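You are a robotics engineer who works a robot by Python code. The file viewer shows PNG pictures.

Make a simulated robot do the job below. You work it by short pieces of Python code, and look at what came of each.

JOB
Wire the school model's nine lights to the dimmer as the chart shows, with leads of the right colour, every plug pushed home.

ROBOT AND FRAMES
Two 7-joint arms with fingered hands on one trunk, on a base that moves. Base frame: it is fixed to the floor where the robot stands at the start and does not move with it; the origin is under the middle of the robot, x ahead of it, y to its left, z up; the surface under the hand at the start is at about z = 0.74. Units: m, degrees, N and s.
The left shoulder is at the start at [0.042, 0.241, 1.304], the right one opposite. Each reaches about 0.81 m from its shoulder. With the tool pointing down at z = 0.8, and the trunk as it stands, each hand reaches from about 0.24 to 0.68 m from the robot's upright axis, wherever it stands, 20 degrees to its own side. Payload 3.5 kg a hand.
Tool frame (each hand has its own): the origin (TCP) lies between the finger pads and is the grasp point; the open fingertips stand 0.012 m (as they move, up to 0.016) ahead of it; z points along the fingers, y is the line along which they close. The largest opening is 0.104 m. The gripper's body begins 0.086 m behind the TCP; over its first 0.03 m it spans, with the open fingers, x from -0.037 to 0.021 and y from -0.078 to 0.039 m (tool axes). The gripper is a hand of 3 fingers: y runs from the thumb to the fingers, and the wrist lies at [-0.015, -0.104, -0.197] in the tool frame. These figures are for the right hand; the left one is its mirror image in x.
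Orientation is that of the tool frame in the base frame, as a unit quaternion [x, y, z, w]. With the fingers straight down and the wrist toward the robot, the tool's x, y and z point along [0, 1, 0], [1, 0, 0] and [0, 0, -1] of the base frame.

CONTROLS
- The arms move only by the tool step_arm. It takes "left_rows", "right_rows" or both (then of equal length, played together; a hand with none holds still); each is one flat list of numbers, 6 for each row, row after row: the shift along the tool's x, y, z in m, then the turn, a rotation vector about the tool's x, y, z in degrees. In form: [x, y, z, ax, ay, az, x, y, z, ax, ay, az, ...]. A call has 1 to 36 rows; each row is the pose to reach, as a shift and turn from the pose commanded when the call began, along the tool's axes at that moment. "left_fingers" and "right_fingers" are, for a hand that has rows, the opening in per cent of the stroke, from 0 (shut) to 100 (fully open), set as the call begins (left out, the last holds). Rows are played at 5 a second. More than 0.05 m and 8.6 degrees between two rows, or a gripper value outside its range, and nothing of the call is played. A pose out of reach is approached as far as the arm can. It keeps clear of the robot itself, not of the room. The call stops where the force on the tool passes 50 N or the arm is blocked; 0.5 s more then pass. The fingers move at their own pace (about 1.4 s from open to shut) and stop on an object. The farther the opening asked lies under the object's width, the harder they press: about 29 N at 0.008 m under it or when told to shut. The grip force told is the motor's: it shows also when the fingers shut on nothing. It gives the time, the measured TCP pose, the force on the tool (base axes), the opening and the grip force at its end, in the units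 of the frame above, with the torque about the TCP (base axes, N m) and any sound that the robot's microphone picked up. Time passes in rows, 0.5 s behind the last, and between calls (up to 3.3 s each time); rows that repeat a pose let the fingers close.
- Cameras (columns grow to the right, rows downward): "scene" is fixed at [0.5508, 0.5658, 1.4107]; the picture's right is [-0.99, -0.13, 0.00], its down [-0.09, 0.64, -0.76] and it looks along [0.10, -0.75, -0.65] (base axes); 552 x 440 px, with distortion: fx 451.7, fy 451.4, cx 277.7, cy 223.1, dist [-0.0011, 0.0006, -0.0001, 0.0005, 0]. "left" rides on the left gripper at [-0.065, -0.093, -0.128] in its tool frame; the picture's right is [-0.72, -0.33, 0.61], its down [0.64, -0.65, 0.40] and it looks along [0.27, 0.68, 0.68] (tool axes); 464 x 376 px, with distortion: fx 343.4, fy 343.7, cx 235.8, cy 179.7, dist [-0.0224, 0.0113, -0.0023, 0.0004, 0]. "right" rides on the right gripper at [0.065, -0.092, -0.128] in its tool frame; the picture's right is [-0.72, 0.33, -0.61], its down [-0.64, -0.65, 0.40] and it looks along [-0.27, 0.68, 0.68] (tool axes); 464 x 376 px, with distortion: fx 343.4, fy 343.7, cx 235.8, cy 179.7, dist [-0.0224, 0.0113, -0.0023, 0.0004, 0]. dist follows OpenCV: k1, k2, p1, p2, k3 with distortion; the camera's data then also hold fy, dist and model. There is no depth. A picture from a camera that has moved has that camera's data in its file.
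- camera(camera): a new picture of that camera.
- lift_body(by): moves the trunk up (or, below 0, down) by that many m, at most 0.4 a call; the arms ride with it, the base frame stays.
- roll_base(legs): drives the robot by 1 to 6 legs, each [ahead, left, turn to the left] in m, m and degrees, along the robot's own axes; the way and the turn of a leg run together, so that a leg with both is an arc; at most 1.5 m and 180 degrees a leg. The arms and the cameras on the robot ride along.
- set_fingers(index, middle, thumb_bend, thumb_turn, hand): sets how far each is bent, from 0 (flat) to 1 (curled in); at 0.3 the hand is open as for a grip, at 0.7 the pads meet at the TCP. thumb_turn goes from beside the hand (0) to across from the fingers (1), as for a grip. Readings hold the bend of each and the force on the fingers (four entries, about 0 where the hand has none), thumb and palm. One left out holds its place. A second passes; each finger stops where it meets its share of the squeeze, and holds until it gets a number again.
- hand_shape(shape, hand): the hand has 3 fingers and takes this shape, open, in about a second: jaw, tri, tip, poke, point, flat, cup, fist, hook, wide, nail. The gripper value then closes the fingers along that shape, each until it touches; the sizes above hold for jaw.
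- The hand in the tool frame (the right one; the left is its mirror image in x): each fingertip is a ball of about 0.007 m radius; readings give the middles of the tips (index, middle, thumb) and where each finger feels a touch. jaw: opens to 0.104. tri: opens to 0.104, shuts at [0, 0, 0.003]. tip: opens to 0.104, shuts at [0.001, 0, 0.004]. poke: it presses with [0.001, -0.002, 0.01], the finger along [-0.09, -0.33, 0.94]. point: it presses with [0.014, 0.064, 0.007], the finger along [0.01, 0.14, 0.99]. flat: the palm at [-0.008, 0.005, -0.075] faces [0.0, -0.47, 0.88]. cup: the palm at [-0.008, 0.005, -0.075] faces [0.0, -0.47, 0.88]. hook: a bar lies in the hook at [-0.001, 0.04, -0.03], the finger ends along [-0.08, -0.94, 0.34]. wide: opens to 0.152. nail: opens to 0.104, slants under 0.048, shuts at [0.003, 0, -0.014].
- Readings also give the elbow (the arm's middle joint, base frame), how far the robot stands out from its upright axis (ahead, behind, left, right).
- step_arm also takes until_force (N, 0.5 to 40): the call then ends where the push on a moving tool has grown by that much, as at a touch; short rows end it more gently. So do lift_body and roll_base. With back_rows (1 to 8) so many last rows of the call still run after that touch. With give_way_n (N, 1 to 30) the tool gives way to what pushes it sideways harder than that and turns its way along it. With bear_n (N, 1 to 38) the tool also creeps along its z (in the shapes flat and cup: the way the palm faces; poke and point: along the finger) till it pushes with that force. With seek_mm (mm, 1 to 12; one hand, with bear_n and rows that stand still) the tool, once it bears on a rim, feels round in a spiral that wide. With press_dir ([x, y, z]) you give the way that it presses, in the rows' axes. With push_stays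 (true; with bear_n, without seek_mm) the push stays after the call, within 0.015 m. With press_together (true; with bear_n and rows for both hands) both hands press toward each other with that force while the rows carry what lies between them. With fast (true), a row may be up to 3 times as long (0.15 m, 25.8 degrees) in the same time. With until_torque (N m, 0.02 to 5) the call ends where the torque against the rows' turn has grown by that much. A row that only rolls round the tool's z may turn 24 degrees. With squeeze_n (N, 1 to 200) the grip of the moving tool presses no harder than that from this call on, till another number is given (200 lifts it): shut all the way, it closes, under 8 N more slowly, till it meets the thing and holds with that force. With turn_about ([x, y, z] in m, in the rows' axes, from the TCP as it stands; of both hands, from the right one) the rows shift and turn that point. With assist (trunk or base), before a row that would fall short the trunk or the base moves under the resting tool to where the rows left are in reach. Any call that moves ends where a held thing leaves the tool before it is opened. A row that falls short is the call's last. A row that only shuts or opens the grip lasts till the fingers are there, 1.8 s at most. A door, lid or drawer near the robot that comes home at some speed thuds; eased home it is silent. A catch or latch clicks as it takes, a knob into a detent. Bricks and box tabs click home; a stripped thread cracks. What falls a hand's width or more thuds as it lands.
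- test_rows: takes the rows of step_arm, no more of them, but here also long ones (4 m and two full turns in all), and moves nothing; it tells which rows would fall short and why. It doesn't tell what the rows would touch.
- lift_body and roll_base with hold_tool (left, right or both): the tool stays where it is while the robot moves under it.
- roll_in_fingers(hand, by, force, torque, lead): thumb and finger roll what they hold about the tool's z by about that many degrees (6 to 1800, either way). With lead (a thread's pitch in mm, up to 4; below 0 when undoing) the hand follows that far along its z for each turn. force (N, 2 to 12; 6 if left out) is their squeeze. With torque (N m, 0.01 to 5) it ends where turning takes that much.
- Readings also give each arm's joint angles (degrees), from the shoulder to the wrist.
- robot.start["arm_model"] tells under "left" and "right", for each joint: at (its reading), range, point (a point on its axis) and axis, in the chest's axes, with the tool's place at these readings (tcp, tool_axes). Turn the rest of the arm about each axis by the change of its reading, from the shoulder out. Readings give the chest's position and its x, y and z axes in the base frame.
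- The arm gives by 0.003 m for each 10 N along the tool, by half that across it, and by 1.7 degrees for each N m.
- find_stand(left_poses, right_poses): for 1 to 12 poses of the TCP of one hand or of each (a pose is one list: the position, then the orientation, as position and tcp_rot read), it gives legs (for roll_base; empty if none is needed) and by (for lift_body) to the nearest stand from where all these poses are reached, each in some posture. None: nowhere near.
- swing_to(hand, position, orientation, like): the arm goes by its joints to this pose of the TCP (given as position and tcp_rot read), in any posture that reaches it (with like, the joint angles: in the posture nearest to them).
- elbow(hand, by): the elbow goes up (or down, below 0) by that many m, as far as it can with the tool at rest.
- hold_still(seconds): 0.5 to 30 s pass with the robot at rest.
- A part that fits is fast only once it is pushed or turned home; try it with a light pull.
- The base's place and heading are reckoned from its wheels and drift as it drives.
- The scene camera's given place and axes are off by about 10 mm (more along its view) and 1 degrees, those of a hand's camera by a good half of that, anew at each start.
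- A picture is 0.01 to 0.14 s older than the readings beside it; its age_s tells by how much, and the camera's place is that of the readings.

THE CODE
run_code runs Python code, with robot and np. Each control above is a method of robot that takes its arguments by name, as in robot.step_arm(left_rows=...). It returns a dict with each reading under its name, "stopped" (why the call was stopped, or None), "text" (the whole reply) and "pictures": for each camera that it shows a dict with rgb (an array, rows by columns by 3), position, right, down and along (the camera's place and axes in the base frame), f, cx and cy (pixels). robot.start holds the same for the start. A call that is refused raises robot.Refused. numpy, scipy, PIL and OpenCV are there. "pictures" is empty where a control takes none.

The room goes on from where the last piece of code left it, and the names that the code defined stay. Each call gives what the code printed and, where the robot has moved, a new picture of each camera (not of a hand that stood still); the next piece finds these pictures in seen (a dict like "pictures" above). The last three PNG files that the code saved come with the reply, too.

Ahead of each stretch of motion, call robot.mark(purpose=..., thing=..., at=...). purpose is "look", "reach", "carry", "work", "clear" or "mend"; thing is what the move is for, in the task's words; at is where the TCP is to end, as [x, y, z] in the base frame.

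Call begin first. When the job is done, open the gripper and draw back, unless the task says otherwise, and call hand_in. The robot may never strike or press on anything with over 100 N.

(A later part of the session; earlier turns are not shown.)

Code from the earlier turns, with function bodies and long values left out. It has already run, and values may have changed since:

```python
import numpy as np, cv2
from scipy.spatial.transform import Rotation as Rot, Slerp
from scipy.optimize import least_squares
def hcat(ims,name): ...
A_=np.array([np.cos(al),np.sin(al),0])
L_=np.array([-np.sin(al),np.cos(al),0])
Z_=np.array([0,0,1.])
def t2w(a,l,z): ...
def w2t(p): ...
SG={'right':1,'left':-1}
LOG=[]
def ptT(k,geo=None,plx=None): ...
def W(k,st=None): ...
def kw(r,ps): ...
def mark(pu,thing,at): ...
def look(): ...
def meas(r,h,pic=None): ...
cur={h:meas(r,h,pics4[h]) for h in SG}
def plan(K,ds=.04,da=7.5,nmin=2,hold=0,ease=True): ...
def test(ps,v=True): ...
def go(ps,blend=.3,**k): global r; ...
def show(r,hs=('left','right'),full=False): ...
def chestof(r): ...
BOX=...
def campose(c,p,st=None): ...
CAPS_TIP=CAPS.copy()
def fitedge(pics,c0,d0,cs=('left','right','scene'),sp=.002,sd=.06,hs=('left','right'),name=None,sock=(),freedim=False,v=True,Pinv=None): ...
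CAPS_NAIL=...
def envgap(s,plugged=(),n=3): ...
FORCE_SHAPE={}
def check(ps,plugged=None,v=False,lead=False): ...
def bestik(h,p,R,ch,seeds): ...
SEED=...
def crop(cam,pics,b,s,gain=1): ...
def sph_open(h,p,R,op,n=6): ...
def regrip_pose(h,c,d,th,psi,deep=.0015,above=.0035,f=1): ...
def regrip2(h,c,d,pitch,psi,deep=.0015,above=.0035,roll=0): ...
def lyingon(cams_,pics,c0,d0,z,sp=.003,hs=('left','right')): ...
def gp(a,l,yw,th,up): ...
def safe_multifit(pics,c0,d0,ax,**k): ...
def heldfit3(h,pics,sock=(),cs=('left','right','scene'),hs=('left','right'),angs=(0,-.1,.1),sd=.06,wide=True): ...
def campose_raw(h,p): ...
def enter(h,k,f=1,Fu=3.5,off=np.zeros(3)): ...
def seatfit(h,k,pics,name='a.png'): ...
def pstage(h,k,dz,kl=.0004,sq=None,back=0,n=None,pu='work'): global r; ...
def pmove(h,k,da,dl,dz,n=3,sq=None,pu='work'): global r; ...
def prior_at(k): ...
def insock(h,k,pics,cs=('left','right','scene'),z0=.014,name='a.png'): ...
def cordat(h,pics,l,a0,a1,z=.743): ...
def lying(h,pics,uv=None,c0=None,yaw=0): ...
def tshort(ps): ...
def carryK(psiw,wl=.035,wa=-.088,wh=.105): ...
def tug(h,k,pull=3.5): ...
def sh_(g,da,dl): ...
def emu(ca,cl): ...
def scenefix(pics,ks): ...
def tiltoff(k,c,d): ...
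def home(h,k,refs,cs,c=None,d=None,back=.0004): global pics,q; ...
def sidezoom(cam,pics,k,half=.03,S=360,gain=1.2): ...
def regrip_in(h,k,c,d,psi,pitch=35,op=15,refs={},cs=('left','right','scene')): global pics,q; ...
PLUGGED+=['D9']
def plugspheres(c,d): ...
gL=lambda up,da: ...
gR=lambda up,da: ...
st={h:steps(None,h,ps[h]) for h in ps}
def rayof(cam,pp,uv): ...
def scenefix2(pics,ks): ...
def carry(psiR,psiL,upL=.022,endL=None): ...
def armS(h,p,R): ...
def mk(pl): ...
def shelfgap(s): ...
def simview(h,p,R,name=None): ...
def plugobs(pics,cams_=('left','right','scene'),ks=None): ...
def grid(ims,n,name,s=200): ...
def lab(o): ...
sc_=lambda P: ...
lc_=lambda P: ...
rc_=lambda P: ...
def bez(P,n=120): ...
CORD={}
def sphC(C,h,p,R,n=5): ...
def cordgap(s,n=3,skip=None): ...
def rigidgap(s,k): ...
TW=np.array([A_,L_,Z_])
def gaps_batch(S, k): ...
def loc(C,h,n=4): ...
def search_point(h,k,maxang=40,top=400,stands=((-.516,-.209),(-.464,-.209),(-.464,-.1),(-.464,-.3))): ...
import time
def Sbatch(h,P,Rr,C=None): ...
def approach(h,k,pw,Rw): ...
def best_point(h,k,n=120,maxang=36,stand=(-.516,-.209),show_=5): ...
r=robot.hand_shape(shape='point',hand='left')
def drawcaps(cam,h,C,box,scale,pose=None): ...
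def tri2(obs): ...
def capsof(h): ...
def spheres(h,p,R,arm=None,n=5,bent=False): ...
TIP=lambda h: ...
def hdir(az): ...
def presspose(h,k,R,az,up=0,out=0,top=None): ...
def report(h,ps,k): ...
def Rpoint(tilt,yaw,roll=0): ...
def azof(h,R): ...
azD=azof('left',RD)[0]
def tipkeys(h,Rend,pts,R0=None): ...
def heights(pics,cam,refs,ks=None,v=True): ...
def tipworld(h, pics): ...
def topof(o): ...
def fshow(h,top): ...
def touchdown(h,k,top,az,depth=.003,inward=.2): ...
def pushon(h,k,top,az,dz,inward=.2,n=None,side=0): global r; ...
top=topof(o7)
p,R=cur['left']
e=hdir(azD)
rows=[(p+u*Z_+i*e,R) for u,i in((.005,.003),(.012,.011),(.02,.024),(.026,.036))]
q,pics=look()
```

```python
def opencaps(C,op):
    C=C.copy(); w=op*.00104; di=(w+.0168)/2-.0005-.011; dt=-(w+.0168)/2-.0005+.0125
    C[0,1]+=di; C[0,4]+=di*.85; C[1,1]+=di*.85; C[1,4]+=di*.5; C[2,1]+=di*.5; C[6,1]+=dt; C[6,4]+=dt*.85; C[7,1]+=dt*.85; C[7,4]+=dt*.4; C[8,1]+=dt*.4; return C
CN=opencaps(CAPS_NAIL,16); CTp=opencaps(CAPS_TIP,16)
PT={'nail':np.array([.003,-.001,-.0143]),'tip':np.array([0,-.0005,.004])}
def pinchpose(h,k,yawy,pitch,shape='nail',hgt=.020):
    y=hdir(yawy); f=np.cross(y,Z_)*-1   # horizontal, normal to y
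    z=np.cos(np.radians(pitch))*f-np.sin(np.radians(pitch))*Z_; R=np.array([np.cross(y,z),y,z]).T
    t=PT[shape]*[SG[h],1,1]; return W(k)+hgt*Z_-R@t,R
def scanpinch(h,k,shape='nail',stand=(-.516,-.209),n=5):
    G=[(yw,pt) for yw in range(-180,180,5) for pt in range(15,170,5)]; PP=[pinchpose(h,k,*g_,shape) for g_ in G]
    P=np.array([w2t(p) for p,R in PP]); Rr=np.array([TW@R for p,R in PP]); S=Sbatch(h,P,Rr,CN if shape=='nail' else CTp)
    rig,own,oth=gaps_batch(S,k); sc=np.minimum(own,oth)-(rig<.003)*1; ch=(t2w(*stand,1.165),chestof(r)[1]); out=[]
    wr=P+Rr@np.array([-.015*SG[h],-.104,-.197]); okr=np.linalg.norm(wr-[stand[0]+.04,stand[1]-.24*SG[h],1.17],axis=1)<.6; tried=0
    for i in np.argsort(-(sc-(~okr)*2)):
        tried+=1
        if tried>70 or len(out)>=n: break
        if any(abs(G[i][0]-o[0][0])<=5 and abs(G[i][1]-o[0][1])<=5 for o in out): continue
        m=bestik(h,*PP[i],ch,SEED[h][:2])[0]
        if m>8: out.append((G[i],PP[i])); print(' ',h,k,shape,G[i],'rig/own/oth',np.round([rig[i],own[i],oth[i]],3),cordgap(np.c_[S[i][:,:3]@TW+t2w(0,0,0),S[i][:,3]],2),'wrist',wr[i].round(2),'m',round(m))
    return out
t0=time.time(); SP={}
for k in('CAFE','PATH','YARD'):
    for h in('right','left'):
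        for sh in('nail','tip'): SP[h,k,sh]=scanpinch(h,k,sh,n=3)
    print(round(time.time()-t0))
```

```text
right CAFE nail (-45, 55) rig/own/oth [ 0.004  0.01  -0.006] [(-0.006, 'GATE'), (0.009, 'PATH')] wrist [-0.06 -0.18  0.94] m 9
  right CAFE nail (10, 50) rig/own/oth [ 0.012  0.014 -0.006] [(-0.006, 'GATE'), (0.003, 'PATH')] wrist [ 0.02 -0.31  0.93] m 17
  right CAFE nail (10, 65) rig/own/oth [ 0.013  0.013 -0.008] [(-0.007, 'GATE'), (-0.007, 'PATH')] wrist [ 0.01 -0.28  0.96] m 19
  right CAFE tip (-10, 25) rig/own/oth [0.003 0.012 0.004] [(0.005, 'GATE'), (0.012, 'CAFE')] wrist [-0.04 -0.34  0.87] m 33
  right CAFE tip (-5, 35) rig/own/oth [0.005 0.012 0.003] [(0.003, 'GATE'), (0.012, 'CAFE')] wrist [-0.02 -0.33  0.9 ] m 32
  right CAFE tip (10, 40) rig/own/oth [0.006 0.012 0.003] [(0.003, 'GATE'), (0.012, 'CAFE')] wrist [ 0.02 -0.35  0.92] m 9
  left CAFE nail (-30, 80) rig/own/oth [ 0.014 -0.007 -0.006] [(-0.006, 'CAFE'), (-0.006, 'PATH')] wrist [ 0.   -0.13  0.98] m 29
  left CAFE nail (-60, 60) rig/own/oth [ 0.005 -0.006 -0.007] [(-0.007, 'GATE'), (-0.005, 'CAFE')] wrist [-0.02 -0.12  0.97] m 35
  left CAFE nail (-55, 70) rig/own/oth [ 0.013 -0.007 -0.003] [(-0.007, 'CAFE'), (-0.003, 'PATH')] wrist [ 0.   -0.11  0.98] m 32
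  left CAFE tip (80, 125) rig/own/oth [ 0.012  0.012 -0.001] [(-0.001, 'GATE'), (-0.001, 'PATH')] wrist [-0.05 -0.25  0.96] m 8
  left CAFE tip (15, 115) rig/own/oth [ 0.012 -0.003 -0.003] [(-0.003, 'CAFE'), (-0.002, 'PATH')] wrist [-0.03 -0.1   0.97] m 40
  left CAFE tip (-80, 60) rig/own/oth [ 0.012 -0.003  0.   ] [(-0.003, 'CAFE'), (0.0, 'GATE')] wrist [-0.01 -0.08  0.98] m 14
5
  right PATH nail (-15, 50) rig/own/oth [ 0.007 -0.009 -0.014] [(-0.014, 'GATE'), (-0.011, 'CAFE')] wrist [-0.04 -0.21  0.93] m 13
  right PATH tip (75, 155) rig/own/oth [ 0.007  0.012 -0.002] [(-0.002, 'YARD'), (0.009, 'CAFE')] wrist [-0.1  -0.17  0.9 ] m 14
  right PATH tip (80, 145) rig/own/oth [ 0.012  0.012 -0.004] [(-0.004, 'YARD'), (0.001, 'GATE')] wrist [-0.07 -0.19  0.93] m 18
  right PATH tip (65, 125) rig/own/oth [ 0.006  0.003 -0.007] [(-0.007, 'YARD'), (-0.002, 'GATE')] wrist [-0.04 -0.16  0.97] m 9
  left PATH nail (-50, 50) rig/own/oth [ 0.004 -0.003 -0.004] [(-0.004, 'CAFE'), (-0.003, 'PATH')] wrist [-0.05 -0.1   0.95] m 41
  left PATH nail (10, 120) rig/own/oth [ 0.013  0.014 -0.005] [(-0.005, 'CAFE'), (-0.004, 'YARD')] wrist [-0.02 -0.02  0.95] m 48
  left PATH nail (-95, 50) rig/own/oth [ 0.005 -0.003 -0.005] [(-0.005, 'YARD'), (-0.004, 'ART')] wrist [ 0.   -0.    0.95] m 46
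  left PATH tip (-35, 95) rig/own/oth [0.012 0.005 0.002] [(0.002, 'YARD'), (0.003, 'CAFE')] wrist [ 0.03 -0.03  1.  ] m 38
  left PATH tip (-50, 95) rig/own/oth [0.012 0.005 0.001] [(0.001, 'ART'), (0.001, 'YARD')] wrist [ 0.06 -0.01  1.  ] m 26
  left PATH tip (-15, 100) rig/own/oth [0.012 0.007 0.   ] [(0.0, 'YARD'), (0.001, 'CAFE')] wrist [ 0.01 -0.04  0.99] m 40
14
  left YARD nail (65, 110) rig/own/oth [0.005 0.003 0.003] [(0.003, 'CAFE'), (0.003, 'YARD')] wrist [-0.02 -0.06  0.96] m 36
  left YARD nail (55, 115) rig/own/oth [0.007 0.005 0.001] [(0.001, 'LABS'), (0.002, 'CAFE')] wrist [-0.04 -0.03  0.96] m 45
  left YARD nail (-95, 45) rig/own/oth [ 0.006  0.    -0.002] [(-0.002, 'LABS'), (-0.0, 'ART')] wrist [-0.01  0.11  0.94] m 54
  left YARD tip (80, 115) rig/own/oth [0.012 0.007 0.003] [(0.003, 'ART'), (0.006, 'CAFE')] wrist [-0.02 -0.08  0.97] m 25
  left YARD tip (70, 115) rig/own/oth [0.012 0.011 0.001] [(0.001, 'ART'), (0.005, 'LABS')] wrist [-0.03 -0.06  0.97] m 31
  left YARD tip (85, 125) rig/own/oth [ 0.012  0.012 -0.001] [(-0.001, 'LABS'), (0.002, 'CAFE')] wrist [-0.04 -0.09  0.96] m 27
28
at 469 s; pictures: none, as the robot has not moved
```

```python
ch=chestof(r)
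for h,k,yws in(('left','D7',(90,80,70,60,45,30)),('left','D4',(90,80,70,60,45)),('right','D9',(-90,-70,-50,-30,-10))):
    for yw in yws:
        row=[]
        for pt in((145,135,125) if h=='left' else (35,45)):
            p,R=pinchpose(h,k,yw,pt); g=gaps_batch(Sbatch(h,w2t(p)[None],(TW@R)[None],opencaps(CAPS_NAIL,19)),k)
            row.append((pt,np.round(np.ravel(g),3).tolist(),round(bestik(h,p,R,ch,SEED[h][:2])[0]),round(np.degrees(Rot.from_matrix(cur[h][1].T@R).magnitude()))))
        print(h,k,yw,row)
```

```text
left D7 90 [(145, [0.004, 0.017, 0.01], 12, 95), (135, [0.003, 0.017, 0.007], 12, 93), (125, [0.003, 0.016, 0.004], 13, 91)]
left D7 80 [(145, [-0.002, 0.017, 0.002], 18, 88), (135, [-0.003, 0.017, -0.001], 18, 85), (125, [-0.004, 0.016, -0.003], 19, 82)]
left D7 70 [(145, [-0.007, 0.017, -0.003], 24, 81), (135, [-0.006, 0.017, -0.004], 25, 77), (125, [-0.004, 0.016, -0.003], 23, 74)]
left D7 60 [(145, [-0.003, 0.017, -0.004], 30, 74), (135, [0.001, 0.017, -0.002], 33, 70), (125, [0.004, 0.016, 0.0], 28, 66)]
left D7 45 [(145, [-0.002, 0.017, -0.006], 41, 66), (135, [0.0, 0.017, -0.002], 44, 60), (125, [0.004, 0.016, -0.0], 39, 55)]
left D7 30 [(145, [-0.008, 0.017, -0.01], 48, 60), (135, [-0.005, 0.017, -0.01], 46, 53), (125, [0.003, 0.016, -0.009], 46, 46)]
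left D4 90 [(145, [0.004, 0.016, 0.01], 29, 95), (135, [0.003, 0.016, 0.007], 31, 93), (125, [0.003, 0.016, 0.004], 21, 91)]
left D4 80 [(145, [-0.002, 0.016, 0.002], 36, 88), (135, [-0.003, 0.016, -0.001], 36, 85), (125, [-0.004, 0.016, -0.003], 27, 82)]
left D4 70 [(145, [-0.007, 0.016, -0.003], 43, 81), (135, [-0.006, 0.016, -0.004], 42, 77), (125, [-0.004, 0.016, -0.003], 33, 74)]
left D4 60 [(145, [-0.003, 0.016, -0.004], 42, 74), (135, [0.001, 0.016, -0.002], 41, 70), (125, [0.004, 0.016, 0.001], 41, 66)]
left D4 45 [(145, [-0.002, 0.016, -0.005], 44, 66), (135, [0.0, 0.016, 0.0], 42, 60), (125, [0.004, 0.016, 0.001], 41, 55)]
right D9 -90 [(35, [0.006, 0.018, 0.015], 2, 63), (45, [0.006, 0.018, 0.013], 1, 65)]
right D9 -70 [(35, [0.01, 0.018, 0.023], 12, 43), (45, [0.013, 0.018, 0.023], 11, 46)]
right D9 -50 [(35, [0.01, 0.018, 0.034], 20, 24), (45, [0.013, 0.018, 0.034], 20, 28)]
right D9 -30 [(35, [0.01, 0.018, 0.043], 30, 6), (45, [0.013, 0.018, 0.043], 30, 16)]
right D9 -10 [(35, [0.01, 0.018, 0.048], 45, 18), (45, [0.013, 0.018, 0.047], 42, 23)]
at 469 s; pictures: none, as the robot has not moved
```

```python
from scipy.spatial import cKDTree
CTREE={k[0]:cKDTree(w2t(bez_)) for k,bez_ in CORD.items()}
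def detail(h,p,R,C,k,n=8):
    s=loc(C,h,n); q_=w2t(s[:,:3]@R.T+p); rad=s[:,3]; out={}
    for nm,T in CTREE.items(): d=T.query(q_)[0]-rad-.002; out['c'+nm]=(d.min(),d.argmin()//n)
    for kk in PLUGGED:
        c=ptT(kk); rr=np.linalg.norm(q_[:,:2]-c[:2],axis=1); hh=q_[:,2]-c[2]
        d=np.minimum(np.hypot(np.maximum(0,rr-.0064),np.maximum(0,hh-.0268)),np.hypot(np.maximum(0,rr-.0032),np.maximum(0,hh-.037)))-rad
        if kk==k: d[:n]=9; d[6*n:7*n]=9
        out[kk]=(d.min(),d.argmin()//n)
    for i,(a0,a1,l0,l1,z) in enumerate(BOX):
        dz=np.maximum(0,q_[:,2]-z)
        if i==13: dz=np.maximum(dz,.862-q_[:,2])
        if i==14: dz=np.maximum(dz,.88-q_[:,2])
        d=np.sqrt(np.maximum(0,np.maximum(a0-q_[:,0],q_[:,0]-a1))**2+np.maximum(0,np.maximum(l0-q_[:,1],q_[:,1]-l1))**2+dz**2)-rad; out[f'b{i}']=(d.min(),d.argmin()//n)
    return sorted([(round(float(v[0]),4),nm,int(v[1])) for nm,v in out.items()])
C20=opencaps(CAPS_TIP,20); C12=opencaps(CAPS_TIP,11)
for yw in(-20,-15,-10,-5):
    for pt in(22,28,34,40):
        p,R=pinchpose('right','CAFE',yw,pt,'tip',.0225); p2=p-.007*Z_
        print(yw,pt,detail('right',p,R,C20,'CAFE')[:4],'| pressed',detail('right',p2,R,C12,'CAFE')[:2])
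```

```text
-20 22 [(-0.0032, 'GATE', 3), (0.002, 'cGATE', 3), (0.012, 'cCAFE', 6), (0.0128, 'CAFE', 7)] | pressed [(-0.0042, 'GATE', 3), (0.0023, 'cGATE', 2)]
-20 28 [(-0.0011, 'GATE', 3), (-0.0002, 'cGATE', 10), (0.0119, 'cCAFE', 6), (0.0124, 'cPATH', 10)] | pressed [(-0.004, 'GATE', 3), (-0.0005, 'cGATE', 10)]
-20 34 [(-0.0045, 'cGATE', 10), (-0.0001, 'GATE', 3), (0.0056, 'cPATH', 10), (0.0118, 'cCAFE', 6)] | pressed [(-0.0051, 'cGATE', 10), (-0.0012, 'GATE', 3)]
-20 40 [(-0.0089, 'cGATE', 10), (-0.002, 'cPATH', 10), (0.0032, 'GATE', 3), (0.0118, 'cCAFE', 6)] | pressed [(-0.0095, 'cGATE', 10), (-0.0023, 'cPATH', 10)]
-15 22 [(0.0009, 'GATE', 3), (0.004, 'cGATE', 10), (0.012, 'cCAFE', 6), (0.0128, 'CAFE', 7)] | pressed [(0.0003, 'GATE', 3), (0.0036, 'cGATE', 10)]
-15 28 [(0.0003, 'cGATE', 10), (0.0035, 'GATE', 3), (0.0119, 'cCAFE', 6), (0.0127, 'CAFE', 7)] | pressed [(-0.0001, 'cGATE', 10), (0.0005, 'GATE', 3)]
-15 34 [(-0.0031, 'cGATE', 10), (0.0044, 'GATE', 3), (0.0118, 'cCAFE', 6), (0.0125, 'CAFE', 7)] | pressed [(-0.004, 'cGATE', 10), (0.003, 'GATE', 3)]
-15 40 [(-0.0074, 'cGATE', 10), (0.0052, 'cPATH', 10), (0.0072, 'GATE', 3), (0.0118, 'cCAFE', 6)] | pressed [(-0.0077, 'cGATE', 10), (0.0044, 'GATE', 3)]
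-10 22 [(0.0028, 'GATE', 5), (0.0054, 'cGATE', 10), (0.012, 'cCAFE', 6), (0.0128, 'CAFE', 7)] | pressed [(0.0014, 'GATE', 5), (0.0049, 'cGATE', 10)]
-10 28 [(0.0023, 'cGATE', 10), (0.0053, 'GATE', 4), (0.0119, 'cCAFE', 6), (0.0127, 'CAFE', 7)] | pressed [(0.0018, 'cGATE', 10), (0.0027, 'GATE', 5)]
-10 34 [(-0.0016, 'cGATE', 10), (0.0072, 'GATE', 4), (0.0118, 'cCAFE', 6), (0.0125, 'CAFE', 7)] | pressed [(-0.0022, 'cGATE', 10), (0.0055, 'GATE', 5)]
-10 40 [(-0.0064, 'cGATE', 10), (0.0101, 'GATE', 4), (0.0118, 'cCAFE', 6), (0.0124, 'CAFE', 7)] | pressed [(-0.0074, 'cGATE', 10), (0.0075, 'GATE', 4)]
-5 22 [(0.0005, 'GATE', 5), (0.0022, 'cGATE', 5), (0.012, 'cCAFE', 6), (0.0128, 'CAFE', 7)] | pressed [(-0.0025, 'GATE', 5), (0.0055, 'cGATE', 5)]
-5 28 [(0.0018, 'GATE', 5), (0.003, 'cGATE', 5), (0.0119, 'cCAFE', 6), (0.0127, 'CAFE', 7)] | pressed [(0.0001, 'GATE', 5), (0.0035, 'cGATE', 5)]
-5 34 [(-0.0001, 'cGATE', 10), (0.0049, 'GATE', 5), (0.0118, 'cCAFE', 6), (0.0125, 'CAFE', 7)] | pressed [(-0.0008, 'cGATE', 10), (0.0028, 'GATE', 5)]
-5 40 [(-0.0037, 'cGATE', 10), (0.0088, 'GATE', 5), (0.0118, 'cCAFE', 6), (0.0124, 'CAFE', 7)] | pressed [(-0.005, 'cGATE', 10), (0.0058, 'GATE', 5)]
at 469 s; pictures: none, as the robot has not moved
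```

```python
p9,R9=pinchpose('right','D9',-30,30,'tip',.0215)
print(detail('right',p9,R9,opencaps(CAPS_TIP,22),'D9')[:4], detail('right',p9-.007*Z_,R9,C12,'D9')[:3])
f9=np.r_[R9[:2,2],0]; f9/=np.linalg.norm(f9)
FORCE_SHAPE['right']='tip'
K={'right':[(.62,p9-.035*f9+.018*Z_,R9),(1,p9,R9)]}
ps=plan(K,ds=.02,da=6); check(ps,plugged=[k for k in PLUGGED if k!='D9'],v=True); test(ps)
for p_,R_ in ps['right']: print(w2t(p_),detail('right',p_,R_,opencaps(CAPS_TIP,22),'D9')[:2], detail('right',p_,R_,opencaps(CAPS_TIP,100),'D9')[:1])
FORCE_SHAPE.pop('right'); print(FORCE_SHAPE)
```

```text
[(0.0132, 'D9', 7), (0.0133, 'cPATH', 6), (0.014, 'b0', 0), (0.0347, 'D8', 6)] [(0.007, 'b0', 0), (0.0089, 'D9', 7), (0.0146, 'cPATH', 6)]
15 rows; hand gap [0.224 0.21  0.194 0.177 0.159 0.144 0.13  0.119 0.111 0.106 0.102 0.1   0.099 0.099 0.099] joint margin 21.1
    right env [((0.014, 14), 'box0'), ((0.037, 14), 'D8'), ((0.047, 14), 'box1')] arch [((0.008, 11), 'PATH'), ((0.043, 14), 'GATE')]
    boot spread [0.278 0.264 0.248 0.232 0.215 0.2   0.187 0.177 0.169 0.163 0.159 0.156 0.155 0.154 0.154]
15 rows: every row is in reach
[-0.0391 -0.366   0.894 ] [(0.0987, 'b10', 3), (0.1255, 'b13', 0)] [(0.091, 'b13', 0)]
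[-0.0377 -0.3537  0.8855] [(0.0905, 'b10', 3), (0.1215, 'b0', 6)] [(0.0892, 'b10', 0)]
[-0.0359 -0.3394  0.8756] [(0.083, 'b10', 3), (0.1052, 'b0', 6)] [(0.083, 'b10', 3)]
[-0.0338 -0.3239  0.8649] [(0.0782, 'b10', 3), (0.088, 'b0', 6)] [(0.0782, 'b10', 3)]
[-0.0313 -0.3082  0.8541] [(0.0714, 'b0', 6), (0.077, 'b10', 3)] [(0.0768, 'b0', 6)]
[-0.0285 -0.293   0.8438] [(0.0569, 'b0', 6), (0.0628, 'cPATH', 6)] [(0.0657, 'b0', 6)]
[-0.0254 -0.279   0.8344] [(0.0459, 'b0', 6), (0.0494, 'cPATH', 6)] [(0.056, 'b0', 6)]
[-0.0221 -0.2668  0.8264] [(0.0379, 'b0', 6), (0.0381, 'cPATH', 6)] [(0.0452, 'b0', 0)]
[-0.0185 -0.2569  0.8201] [(0.0288, 'cPATH', 0), (0.0316, 'b0', 0)] [(0.0363, 'b0', 0)]
[-0.015  -0.2485  0.8149] [(0.0208, 'cPATH', 0), (0.0264, 'b0', 0)] [(0.0303, 'b0', 0)]
[-0.0116 -0.2413  0.8105] [(0.0156, 'cPATH', 0), (0.022, 'b0', 0)] [(0.0272, 'b0', 0)]
[-0.0084 -0.2357  0.8071] [(0.0133, 'cPATH', 0), (0.0186, 'b0', 0)] [(0.0227, 'b1', 0)]
[-0.0056 -0.2316  0.8047] [(0.0133, 'cPATH', 0), (0.0162, 'b0', 0)] [(0.0193, 'b1', 0)]
[-0.0031 -0.2288  0.8033] [(0.0137, 'cPATH', 6), (0.0148, 'b0', 0)] [(0.0169, 'b1', 0)]
[-0.0013 -0.2272  0.8025] [(0.0132, 'D9', 7), (0.0133, 'cPATH', 6)] [(0.0155, 'b1', 0)]
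{}
at 469 s; pictures: scene
```

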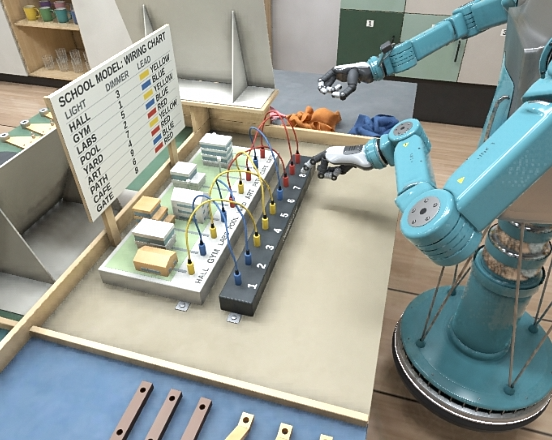

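```python
mark('reach','plug in dimmer 9, to press it fully home',p9)
r=robot.hand_shape(shape='tip',hand='right'); LOG.append(r)
go(ps,right_fingers=22); show(r,('right',)); print(r['right_fingertips'],r['right_bend'])
q,pics=look()
O=heights(pics,'right',['D8','GATE','D7','PATH'],ks=['D9','D8','D7','GATE','CAFE','PATH','ART','D6'])
def pinchmid(h,pics):
    p,R=meas(r,h,pics[h]); Rc,cc_=campose(h,pics[h]); e=pics[h].get('fix',np.zeros(6)); cc0=cc_-e[:3]; tp=np.array(r[h+'_fingertips'])
    t=p+R@((tp[0]+tp[2])/2); return cc_+Rot.from_rotvec(e[3:]).apply(t-cc0)
o9=[o for o in O if o['k']=='D9'][0]; tgt=o9['c']-.0080*o9['d']; print('pinch - target',(TW@(pinchmid('right',pics)-tgt)*1e3).round(1))
hcat([drawcaps('right','right',opencaps(CAPS_TIP,22),(0,0,464,376),2),lab(o9)],'a.png')
```

```text
t 473.5 stopped None []
  right tcp [-0.0018 -0.227   0.8031] cur [-0.0015 -0.2272  0.8027] F [0.1, -0.1, 0.8] T [0.0, -0.02, -0.02] w 0.0232 g 0.0 ff [0.0, 0.0, 0.0, 0.1, 0.1, 0.0]
      tips [0.0001, 0.0185, 0.004] [0.0001, -0.0191, 0.0036] touch None
[[0.0001, 0.0185, 0.004], [-0.0084, -0.0033, -0.0477], [0.0001, -0.0191, 0.0036]] [0.61, 0.93, 0.62, 1.0]
right fix [ 0.4 -0.3 -0.8] [-0.17  0.11 -0.01] ['D8', 'D7', 'GATE', 'PATH']
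   D9 sc 37 L 0.19 elev 46 lat -0.3 base up 1.5 centre up 1.5 d [-0.     0.016]
   D8 sc 59 L 0.2 elev 41 lat 0.0 base up -0.5 centre up -0.4 d [-0.036  0.036]
   D7 sc 60 L 0.23 elev 35 lat 0.1 base up 0.3 centre up 0.5 d [-0.055  0.016]
   GATE sc 58 L 0.26 elev 30 lat -0.1 base up -0.1 centre up -0.1 d [ 0.002 -0.002]
   CAFE sc 58 L 0.27 elev 29 lat -0.3 base up 1.6 centre up 1.7 d [-0.003 -0.021]
   PATH sc 44 L 0.29 elev 27 lat -0.0 base up 0.3 centre up 0.4 d [ 0.    -0.002]
pinch - target [-1.  -0.2 -1.3]
at 474 s; pictures: scene, right, a.png
```

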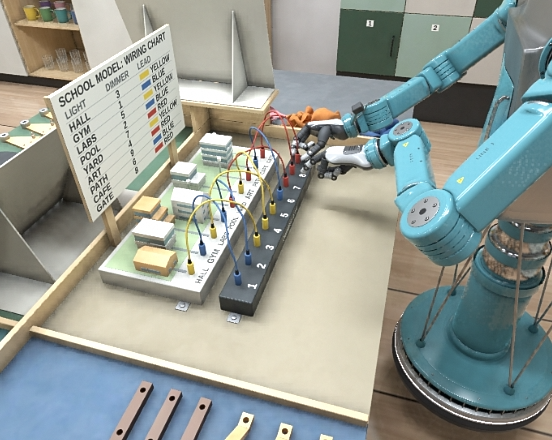

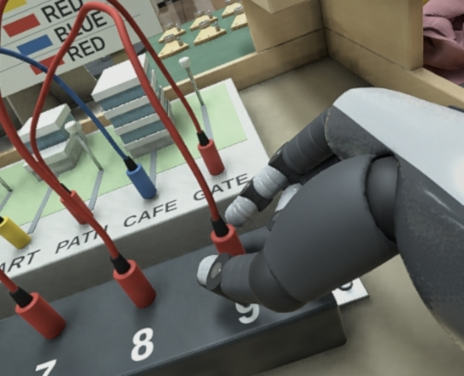

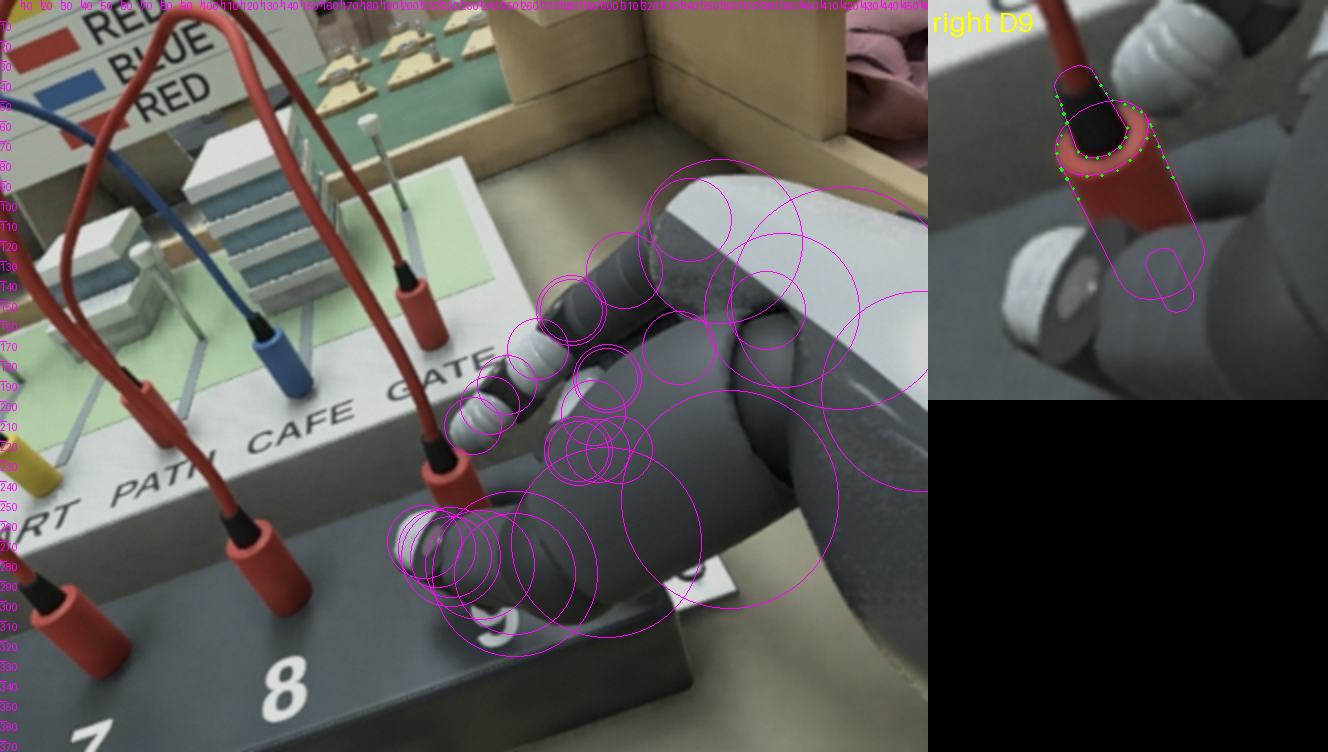

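```python
def grippress(h,k,pics,hgt=.0205,off=(0,0),dz=.008,sq=19):
    global r
    p,R=cur[h]; dv=W(k)+hgt*Z_+off[0]*A_+off[1]*L_-pinchmid(h,pics); print('correct by',(TW@dv*1e3).round(1))
    rows=[(p+dv,R)]*4+[(p+dv-dz*Z_*u,R) for u in(.25,.5,.75,1)]
    mark('work',f'press the plug in {k} fully home',rows[-1][0])
    r=robot.step_arm(**kw(None,{h:rows}),squeeze_n=sq,**{h+'_fingers':0}); LOG.append(r); cur[h]=rows[-1] if not r['stopped'] else meas(r,h); st(h)
def st(h):
    print('  ',r['stopped'],[l for l in r['text'].split('\n') if 'heard' in l],'F',(TW@np.array(r[h+'_ft_force'])).round(1),'tcp',w2t(meas(r,h)[0]),'w',r[h+'_width'],'g',r[h+'_gripper_force'],r[h+'_finger forces'],'\n      tips',r[h+'_fingertips'],'touch',r[h+'_touch'])
grippress('right','D9',pics,off=(.0003,0),dz=.0075)
q,pics=look()
O=heights(pics,'right',['D8','GATE','D7','PATH'],ks=['D9','D8','D7','GATE','CAFE','PATH'])
c,d=insock('right','D9',pics,cs=('right','left'),name=None); ims=list(fitedge.ims)
O2=heights(pics,'left',['D8','GATE','D3'],ks=['D9','D8','D7','GATE','D3'])
hcat(ims,'a.png')
```

```text
correct by [ 0.6  0.1 -0.1]
   None [] F [-4.4  0.4  8.7] tcp [-0.0033 -0.2253  0.8009] w 0.0096 g 18.5 [16.6, 0.0, 0.1, 0.1, 19.8, 0.0] 
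      tips [[0.0114, 0.0077, 0.0025], [-0.009, -0.0029, -0.0582], [-0.0015, -0.0094, 0.0012]] touch [[0.0086, 0.0047, 0.0016], None, [-0.0008, -0.005, 0.0028]]
right fix [ 0.2 -0.6  0.2] [-0.12  0.03 -0.03] ['D8', 'D7', 'GATE', 'PATH']
   D9 sc 33 L 0.18 elev 45 lat -0.7 base up -1.0 centre up -0.6 d [-0.031 -0.036]
   D8 sc 60 L 0.2 elev 41 lat 0.0 base up -0.3 centre up -0.3 d [-0.027  0.042]
   D7 sc 61 L 0.23 elev 35 lat 0.1 base up 0.3 centre up 0.5 d [-0.053  0.018]
   GATE sc 57 L 0.26 elev 30 lat -0.2 base up -0.0 centre up -0.1 d [ 0.004 -0.002]
   CAFE sc 57 L 0.27 elev 29 lat -0.3 base up 1.4 centre up 1.5 d [-0.015 -0.027]
   PATH sc 51 L 0.29 elev 26 lat -0.0 base up 0.1 centre up 0.3 d [-0.013 -0.011]
score 54.6 edge [('right', 36), ('left', 32)] shift [ 0. -0. -0.] c [-0.0003 -0.2232  0.7928] d [ 0.02  -0.043 -0.999] tip [ 0.0001 -0.2242  0.7708] rms 0.65 
    proud mm 0.9 off [-0.3  0.8]
left fix [-0.1  0.4 -0.4] [ 0.03  0.04 -0.01] ['D8', 'GATE']
   D9 sc 28 L 0.25 elev 23 lat -0.4 base up -0.3 centre up -0.2 d [-0.021 -0.041]
   D8 sc 59 L 0.25 elev 23 lat 0.1 base up -0.0 centre up 0.1 d [-0.031  0.039]
   D7 sc 45 L 0.25 elev 23 lat 0.1 base up 0.8 centre up 1.0 d [-0.047  0.017]
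   GATE sc 53 L 0.34 elev 16 lat -0.1 base up 0.1 centre up 0.1 d [-0.004 -0.   ]
   D3 sc 24 L 0.37 elev 15 lat 0.6 base up -0.0 centre up -0.2 d [0.017 0.031]
at 476 s; pictures: scene, right, a.png
```

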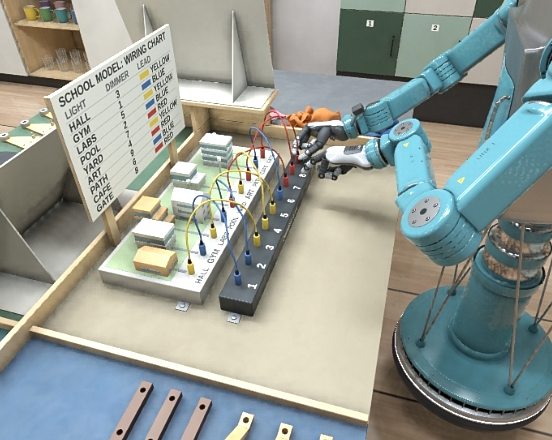

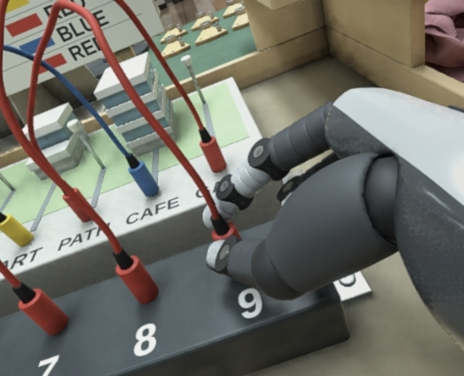

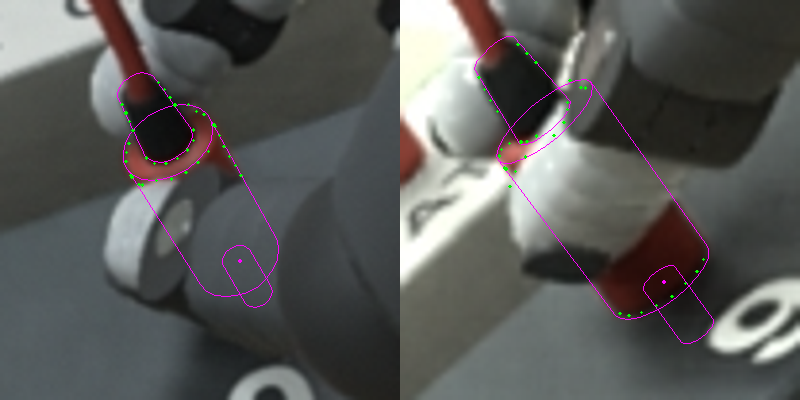

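```python
CAPS_TIP[0,:3]=[0,.011,.004]; CAPS_TIP[0,6]=.0073; CAPS_TIP[6,6]=.008; CAPS_TIP[7,6]=.0095
def poseof(x,h='right',shape='tip'):
    y=hdir(x[3]); f=-np.cross(y,Z_); z=np.cos(np.radians(x[4]))*f-np.sin(np.radians(x[4]))*Z_; R=np.array([np.cross(y,z),y,z]).T
    return t2w(*x[:3])-R@(PT[shape]*[SG[h],1,1]),R
ALLC=cKDTree(np.concatenate([w2t(bez(np.array([C[0],C[0]]),2)[:0]) if False else w2t(C) for C in CORD.values()]))
PL=np.array([ptT(k) for k in PLUGGED])
def clear(X,C,h='right',shape='tip',n=6):
    PR=[poseof(x,h,shape) for x in X]; s=loc(C,h,n); q_=np.array([w2t(s[:,:3]@R.T+p) for p,R in PR]); rad=s[:,3]
    gc=ALLC.query(q_.reshape(-1,3))[0].reshape(len(X),-1)-rad-.002
    rr=np.linalg.norm(q_[:,:,None,:2]-PL[:,:2],axis=3); hh=q_[:,:,None,2]-PL[:,2]
    gp=np.minimum(np.hypot(np.maximum(0,rr-.0064),np.maximum(0,hh-.0268)),np.hypot(np.maximum(0,rr-.0032),np.maximum(0,hh-.037))).min(2)-rad
    gb=np.full_like(gc,9.); gs=gb.copy()
    for i,(a0,a1,l0,l1,z) in enumerate(BOX):
        dz=np.maximum(0,q_[...,2]-z)
        if i==13: dz=np.maximum(dz,.864-q_[...,2])
        if i==14: dz=np.maximum(dz,.88-q_[...,2])
        d=np.sqrt(np.maximum(0,np.maximum(a0-q_[...,0],q_[...,0]-a1))**2+np.maximum(0,np.maximum(l0-q_[...,1],q_[...,1]-l1))**2+dz**2)-rad
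        if i in(13,14): gs=np.minimum(gs,d)
        else: gb=np.minimum(gb,d)
    return gc,gp,gb,gs
def fromG(yz,yaw,pitch,zt):
    y=np.array([np.cos(np.radians(yaw)),np.sin(np.radians(yaw))]); f=np.array([-y[1],y[0]]); G=np.array([.0965,-.2237])
    return np.r_[G-y*yz[0]-f*(yz[1]-.004)*np.cos(np.radians(pitch)),zt,yaw,pitch]
XF=np.r_[ptT('CAFE')[:2],.779+.0215,-11,28]
X0=np.array([fromG((0,.03),-40,25,.822),fromG((0,.006),-38,25,.823),fromG((-.004,-.012),-33,25,.822),fromG((-.014,-.031),-25,26,.818),fromG((-.018,-.047),-17,27,.81),XF])
CO_=opencaps(CAPS_TIP,28)
def dens(X,m=7): return np.concatenate([np.linspace(a,b,m,endpoint=False) for a,b in zip(X,X[1:])]+[X[-1:]])
SCL=np.array([.001,.001,.001,1,1])
def fcost(v):
    X=X0.copy(); X[:-1]+=v.reshape(-1,5)*SCL; gc,gp,gb,gs=clear(dens(X),CO_)
    hg=lambda g,m:np.sort(np.maximum(0,m-g),axis=1)[:,-3:].ravel()*1e3
    return np.r_[hg(gc,.005),1.3*hg(gp,.006),hg(gb,.008),hg(gs,.014),v*.06,(np.diff(X,2,axis=0)/SCL).ravel()*.12]
t0=time.time(); s=least_squares(fcost,np.zeros(25),diff_step=None,max_nfev=25,x_scale=1.); XP=X0.copy(); XP[:-1]+=s.x.reshape(-1,5)*SCL; print(round(time.time()-t0)); print(XP.round(4))
gc,gp,gb,gs=clear(dens(XP),CO_)
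for nm,g in(('cord',gc),('plug',gp),('box',gb),('shelf',gs)): print(nm,(g.min(1)*1e3).round(0).astype(int))
```

```text
13
[[  0.0846  -0.2391   0.8321 -51.3707  19.9325]
 [  0.1033  -0.2286   0.8259 -53.3489  22.3441]
 [  0.1215  -0.2164   0.8183 -53.3985  27.4966]
 [  0.1344  -0.1961   0.808  -30.4928  34.6116]
 [  0.101   -0.1733   0.8186  12.9607  51.8741]
 [  0.097   -0.1678   0.8005 -11.      28.    ]]
cord [5 5 5 5 5 6 5 5 5 5 5 6 7 8 4 5 5 5 4 4 4 4 5 3 3 2 2 3 1 4 1 0 0 2 3 2]
plug [21 19 16 14 12 10  8  8  7  7  8 10 11 11  9  7  6  5  6  7  9 10  7  4  3  3  5  7 10 10  8  7  7  6  4  5]
box [46 46 45 44 43 42 41 40 39 38 37 36 35 34 33 31 30 28 25 21 16 11 12 12 12 12 10 12 16 17 18 19 21 20 18 15]
shelf [26 24 23 22 21 20 20 20 19 19 19 18 19 18 18 17 16 13 11 11 11 12 12 12 16 19 22 25 25 27 27 27 28 31 35 40]
at 476 s; pictures: none, as the robot has not moved
```

```python
def pr(X,C=CO_):
    gc,gp,gb,gs=clear(dens(X),C)
    for nm,g in(('cord',gc),('plug',gp),('box',gb),('shelf',gs)): print(nm,(g.min(1)*1e3).round(0).astype(int))
print(X0.round(4)); pr(X0)
def fcost(v):
    X=X0.copy(); X[:-1]+=v.reshape(-1,5)*SCL; gc,gp,gb,gs=clear(dens(X),CO_)
    hg=lambda g,m:np.sort(np.maximum(0,m-g),axis=1)[:,-2:].ravel()*1e3
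    return np.r_[hg(gc,.003),1.5*hg(gp,.005),hg(gb,.008),hg(gs,.014),v*.2,(np.diff(X,2,axis=0)/SCL).ravel()*.4]
s=least_squares(fcost,np.zeros(25),max_nfev=20,x_scale=1.); XP=X0.copy(); XP[:-1]+=s.x.reshape(-1,5)*SCL; print(XP.round(4)); pr(XP)
```

```text
[[  0.0814  -0.2418   0.822  -40.      25.    ]
 [  0.0954  -0.2251   0.823  -38.      25.    ]
 [  0.1078  -0.2137   0.822  -33.      25.    ]
 [  0.1225  -0.2011   0.818  -25.      26.    ]
 [  0.127   -0.1855   0.81   -17.      27.    ]
 [  0.097   -0.1678   0.8005 -11.      28.    ]]
cord [15 15 15 15 15 15 14 13 13 12 12 12 12 13 13 11  9  8  7  7  7  8  7  7  6  5  5  5  5  1 -3 -7 -5 -1  3  2]
plug [23 21 19 17 16 14 14 13 13 12 12 12 12 12 13 13 11 10  9  8  8  9  8  8  8  7  5  3  1 -3 -6 -7 -5 -2  2  5]
box [36 37 37 37 37 37 37 37 37 37 37 37 37 37 36 36 35 35 31 28 25 22 20 18 16 15 13 11  9 12 15 19 19 18 16 15]
shelf [23 22 21 20 19 18 17 17 16 15 14 13 12 11 11  9  7  5  3  3  3  3  5  8 10 11 13 14 16 19 22 25 29 33 36 40]
[[  0.0899  -0.2408   0.8228 -50.3783  25.3843]
 [  0.1055  -0.2256   0.8214 -48.4551  25.9538]
 [  0.119   -0.2104   0.8197 -43.8776  26.4469]
 [  0.1255  -0.1958   0.8181 -31.2445  26.8058]
 [  0.1156  -0.1856   0.8212 -11.9605  31.2911]
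 [  0.097   -0.1678   0.8005 -11.      28.    ]]
cord [11 10  8  7  6  5  5  6  7  9 10 12  9  7  5  4  3  2  2  2  2  1  1  1  1  1  1  0  0 -3 -7 -6 -3  0  4  2]
plug [12 10  9  7  6  6  6  6  7  8 10 12 11  9  8  6  6  5  5  5  5  6  6  6  5  5  5  5  5  2  1  2  1  1  3  5]
box [37 37 37 37 36 36 36 36 36 35 35 35 35 34 34 34 32 29 27 24 21 19 19 19 19 19 18 18 17 19 21 23 24 21 18 15]
shelf [23 21 20 20 19 18 18 17 17 17 16 16 16 16 16 16 14 13 12 11 11 11 11 11 10 11 11 10 10 14 18 22 26 31 36 40]
at 476 s; pictures: none, as the robot has not moved
```

```python
CO_=opencaps(CAPS_TIP,34)
X0=np.array([fromG((-.002,.03),-40,25,.818),fromG((-.004,.006),-35,25,.818),fromG((-.007,-.012),-27,25,.818),fromG((-.010,-.031),-18,26,.816),fromG((-.012,-.046),-13,27,.811),XF])
print(X0.round(4)); pr(X0,CO_)
def fcost(v):
    X=X0.copy(); X[:-1]+=v.reshape(-1,5)*SCL; gc,gp,gb,gs=clear(dens(X),CO_)
    hg=lambda g,m:np.sort(np.maximum(0,m-g),axis=1)[:,-2:].ravel()*1e3
    return np.r_[hg(gc,.002),1.5*hg(gp,.005),hg(gb,.008),hg(gs,.015),v*.3,(np.diff(X,2,axis=0)/SCL).ravel()*.4]
s=least_squares(fcost,np.zeros(25),max_nfev=20,x_scale=1.); XP=X0.copy(); XP[:-1]+=s.x.reshape(-1,5)*SCL; print(XP.round(4)); pr(XP,CO_)
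for x in dens(XP,2): print(x.round(3),detail('right',*poseof(x),CO_,'none')[:3])
```

```text
[[  0.0829  -0.243    0.818  -40.      25.    ]
 [  0.0987  -0.2275   0.818  -35.      25.    ]
 [  0.1093  -0.214    0.818  -27.      25.    ]
 [  0.1157  -0.1969   0.816  -18.      26.    ]
 [  0.1182  -0.183    0.811  -13.      27.    ]
 [  0.097   -0.1678   0.8005 -11.      28.    ]]
cord [16 17 18 18 16 15 13 12 12 12 12 12 12 13 13 12 10  8  6  5  4  4  3  3  2  2  1  0  0 -4 -6 -6 -3  0  4  2]
plug [23 21 19 17 15 14 12 11 11 11 11 11 11 12 12 12 10  8  7  5  5  4  4  3  3  4  3  1 -1 -2 -2 -3 -3 -1  3  5]
box [32 32 32 32 32 32 32 32 32 32 32 32 32 32 32 32 32 31 29 26 24 22 21 20 18 17 15 14 13 15 18 20 19 18 16 15]
shelf [24 22 20 19 18 16 14 13 11 10  9  7  6  5  3  2  1  1  2  3  5  7  9 11 12 13 15 16 17 20 24 27 30 33 37 40]
[[  0.0855  -0.2433   0.817  -47.9844  22.3979]
 [  0.0978  -0.2248   0.8145 -42.9589  28.4247]
 [  0.1087  -0.2061   0.8126 -33.4422  35.9151]
 [  0.1171  -0.1886   0.8138 -10.4662  44.4066]
 [  0.1084  -0.1733   0.8133   0.1903  43.6839]
 [  0.097   -0.1678   0.8005 -11.      28.    ]]
cord [13 12 12 12 12 12 12 12 12 13 13 13 10  7  4  1 -1 -1  0  0  1  2  1  0  0  0  0  1  2  0 -1 -1  0  2  3  2]
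plug [18 16 15 14 13 12 12 12 13 13 14 13 11  8  6  5  4  5  6  8  7  6  5  5  4  4  4  4  4  4  4  5  5  4  4  5]
box [31 31 31 30 30 30 29 29 29 28 28 28 28 27 27 27 28 27 24 21 17 13 13 13 12 11 10  9 10 12 15 17 20 19 17 15]
shelf [29 27 26 25 23 23 21 21 20 19 18 18 18 17 16 13 10  9  9 12 14 15 17 19 20 21 23 24 26 26 26 28 30 33 36 40]
[  0.085  -0.243   0.817 -47.984  22.398] [(0.0126, 'cPATH', 8), (0.0177, 'GATE', 6), (0.0194, 'cGATE', 6)]
[  0.092  -0.234   0.816 -45.472  25.411] [(0.0119, 'cPATH', 8), (0.0133, 'GATE', 6), (0.015, 'cGATE', 6)]
[  0.098  -0.225   0.815 -42.959  28.425] [(0.0117, 'cPATH', 8), (0.0121, 'GATE', 6), (0.0143, 'cGATE', 6)]
[  0.103  -0.215   0.814 -38.201  32.17 ] [(0.0135, 'cPATH', 8), (0.0147, 'GATE', 6), (0.0149, 'cGATE', 4)]
[  0.109  -0.206   0.813 -33.442  35.915] [(0.0036, 'cGATE', 4), (0.0057, 'GATE', 4), (0.0138, 'CAFE', 6)]
[  0.113  -0.197   0.813 -21.954  40.161] [(-0.0008, 'cGATE', 4), (0.0053, 'GATE', 4), (0.0081, 'b13', 9)]
[  0.117  -0.189   0.814 -10.466  44.407] [(0.002, 'cGATE', 5), (0.0062, 'CAFE', 6), (0.0078, 'cCAFE', 6)]
[ 0.113 -0.181  0.814 -5.138 44.045] [(-0.0004, 'cGATE', 5), (0.004, 'CAFE', 6), (0.0053, 'cCAFE', 6)]
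[ 0.108 -0.173  0.813  0.19  43.684] [(0.002, 'cGATE', 5), (0.0042, 'CAFE', 6), (0.0056, 'cCAFE', 6)]
[ 0.103 -0.171  0.807 -5.405 35.842] [(-0.0008, 'cGATE', 5), (0.0055, 'CAFE', 6), (0.0063, 'GATE', 5)]
[  0.097  -0.168   0.8   -11.     28.   ] [(0.0018, 'cGATE', 10), (0.0049, 'GATE', 4), (0.0112, 'CAFE', 6)]
at 476 s; pictures: none, as the robot has not moved
```

```python
CAPS_JAW=CAPS_TIP.copy()
CAPS_JAW[0]=[.006,.011,.004,.007,.02,-.008,.0075]; CAPS_JAW[1]=[.007,.02,-.008,.009,.033,-.033,.008]; CAPS_JAW[2]=[.009,.033,-.033,.012,.03,-.075,.009]
CAPS_JAW[3]=[-.014,.03,-.075,-.0125,.033,-.033,.009]; CAPS_JAW[4]=[-.0125,.033,-.033,-.0115,.02,-.008,.008]; CAPS_JAW[5]=[-.0115,.02,-.008,-.011,.011,.004,.0075]
def openjaw(op):
    C=opencaps(CAPS_JAW,op); C[5,4]=C[0,1]; C[5,1]=C[0,4]; C[4,4]=C[1,1]; C[4,1]=C[1,4]; C[3,4]=C[2,1]; return C
PT['jaw']=np.array([-.002,-.0005,.0035])
_capsof2=capsof
def capsof(h): return CAPS_JAW.copy() if FORCE_SHAPE.get(h,r[h+'_shape'])=='jaw' else _capsof2(h)
ch=chestof(r)
for yw in(-14,-8,-2):
    for pt in(15,19,23):
        x=np.r_[ptT('CAFE')[:2],.8012,yw,pt]; p,R=poseof(x,shape='jaw'); m,q_,pts=bestik('right',p,R,ch,SEED['right'])
        print(yw,pt,'m',round(m),detail('right',p,R,openjaw(28),'CAFE')[:3],'| pressed',[d_ for d_ in detail('right',p-.005*Z_,R,openjaw(11),'CAFE') if d_[1]!='CAFE'][:3], envgap(np.c_[np.linspace(pts[5],pts[3],8),np.full(8,.045)],(),1))
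```

```text
-14 15 m 31 [(0.0065, 'GATE', 3), (0.0066, 'cGATE', 10), (0.0069, 'b1', 5)] | pressed [(0.0019, 'b1', 5), (0.004, 'GATE', 3), (0.0065, 'cGATE', 10)] [(0.041, 'box10')]
-14 19 m 32 [(0.0046, 'cGATE', 10), (0.0068, 'GATE', 3), (0.007, 'b1', 5)] | pressed [(0.002, 'b1', 5), (0.004, 'GATE', 3), (0.0044, 'cGATE', 10)] [(0.052, 'box10')]
-14 23 m 32 [(0.0024, 'cGATE', 10), (0.0072, 'b1', 5), (0.0078, 'GATE', 3)] | pressed [(0.0022, 'b1', 5), (0.0022, 'cGATE', 10), (0.0041, 'GATE', 3)] [(0.063, 'box10')]
-8 15 m 28 [(0.0069, 'b1', 5), (0.0083, 'cGATE', 10), (0.0091, 'CAFE', 5)] | pressed [(0.0019, 'b1', 5), (0.0081, 'GATE', 9), (0.0081, 'cGATE', 10)] [(0.031, 'box10')]
-8 19 m 31 [(0.0066, 'cGATE', 10), (0.007, 'b1', 5), (0.0092, 'CAFE', 5)] | pressed [(0.002, 'b1', 5), (0.0064, 'cGATE', 10), (0.0084, 'GATE', 9)] [(0.043, 'box10')]
-8 23 m 33 [(0.0048, 'cGATE', 10), (0.0072, 'b1', 5), (0.0093, 'CAFE', 5)] | pressed [(0.0022, 'b1', 5), (0.0045, 'cGATE', 10), (0.0093, 'GATE', 9)] [(0.055, 'box10')]
-2 15 m -3 [(0.0069, 'b1', 5), (0.0091, 'CAFE', 5), (0.0115, 'cGATE', 10)] | pressed [(0.0019, 'b1', 5), (0.0092, 'cCAFE', 0), (0.0108, 'GATE', 9)] [(0.024, 'box10')]
-2 19 m 20 [(0.007, 'b1', 5), (0.0092, 'CAFE', 5), (0.0095, 'cGATE', 10)] | pressed [(0.002, 'b1', 5), (0.0093, 'cGATE', 10), (0.0094, 'cCAFE', 0)] [(0.035, 'box10')]
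-2 23 m 28 [(0.0072, 'b1', 5), (0.0073, 'cGATE', 10), (0.0093, 'CAFE', 5)] | pressed [(0.0022, 'b1', 5), (0.0069, 'cGATE', 10), (0.0096, 'cCAFE', 0)] [(0.048, 'box10')]
at 476 s; pictures: none, as the robot has not moved
```

```python
XJ=np.array([[.035,-.280,.823,-30,26],[.079,-.258,.816,-30,23],[.0965,-.224,.810,-21,21],[.099,-.196,.805,-13,20],[.097,-.1678,.8012,-9,19]])
for op in(30,):
    gc,gp,gb,gs=clear(dens(XJ),openjaw(op),shape='jaw')
    for nm,g in(('cord',gc),('plug',gp),('box',gb),('shelf',gs)): print(op,nm,(g.min(1)*1e3).round(0).astype(int))
for op in(100,70,50): print(op,[detail('right',*poseof(x,shape='jaw'),openjaw(op),'none')[0] for x in dens(XJ,3)[:5]])
pS,RS_=poseof(XJ[0],shape='jaw')
def relrows(h):
    p,R=cur[h]; pm=meas(r,h)[0]; p1=pm+.0003*Z_
    return [(p+(p1-p)*.7,R),(p1,R),(p1,R)]
rows=relrows('right'); p1,R=rows[-1]; f_=np.r_[R[:2,2],0]; f_/=np.linalg.norm(f_)
sv=cur['right']; cur['right']=rows[-1]; ps2=plan({'right':[(.45,p1-.028*f_+.010*Z_,R),(1,pS,RS_)]},ds=.016,da=6); cur['right']=sv
ps={'right':rows+ps2['right']}; test(ps)
for p_,R_ in ps['right']: print(w2t(p_),detail('right',p_,R_,opencaps(CAPS_TIP,24),'none')[:2])
```

```text
30 cord [36 36 36 36 36 37 36 34 29 24 20 17 15 14 14 14 15 16 18 20 21 22 20 18 17 16 13 10  6]
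30 plug [36 35 36 36 37 38 36 32 28 24 20 16 13 11 10  9  8  9 10 12 14 15 14 12 10  9  8  8  9]
30 box [39 36 33 31 28 26 24 23 21 20 19 19 18 17 16 15 14 14 13 12 12 11 10 10  9  9  8  8  7]
30 shelf [52 47 41 36 31 27 23 20 19 17 16 15 13 12 10 10  9  9 10 11 13 15 18 22 25 29 32 35 38]
100 [(0.0208, 'cPATH', 6), (0.0085, 'cPATH', 6), (0.0063, 'D9', 6), (0.011, 'b13', 2), (0.0097, 'b13', 2)]
70 [(0.0237, 'D9', 6), (0.0183, 'D9', 6), (0.0197, 'b13', 2), (0.0135, 'b13', 2), (0.0116, 'b13', 2)]
50 [(0.029, 'D9', 6), (0.0269, 'D9', 6), (0.0232, 'b13', 2), (0.0156, 'b13', 2), (0.0132, 'b13', 2)]
12 rows: every row is in reach
[-0.0026 -0.2258  0.7994] [(0.0054, 'D9', 0), (0.012, 'b0', 6)]
[-0.0033 -0.2253  0.8012] [(0.0045, 'D9', 0), (0.0138, 'b0', 6)]
[-0.0033 -0.2253  0.8012] [(0.0045, 'D9', 0), (0.0138, 'b0', 6)]
[-0.0086 -0.2288  0.8026] [(0.0025, 'D9', 0), (0.0129, 'cPATH', 0)]
[-0.0138 -0.2341  0.8048] [(0.0045, 'D9', 0), (0.0131, 'cPATH', 0)]
[-0.017  -0.2408  0.8075] [(0.0104, 'D9', 0), (0.0169, 'cPATH', 0)]
[-0.0174 -0.2484  0.8107] [(0.0181, 'D9', 0), (0.0231, 'cPATH', 0)]
[-0.0137 -0.2565  0.8143] [(0.0228, 'D9', 6), (0.0265, 'cPATH', 6)]
[-0.0038 -0.2645  0.8179] [(0.0221, 'D9', 6), (0.0246, 'cPATH', 6)]
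[ 0.0098 -0.2718  0.8213] [(0.0246, 'D9', 6), (0.0258, 'cPATH', 6)]
[ 0.0236 -0.278   0.8243] [(0.0312, 'D9', 6), (0.0318, 'cPATH', 6)]
[ 0.0343 -0.2822  0.8263] [(0.0384, 'D9', 6), (0.0387, 'cPATH', 6)]
at 476 s; pictures: scene
```

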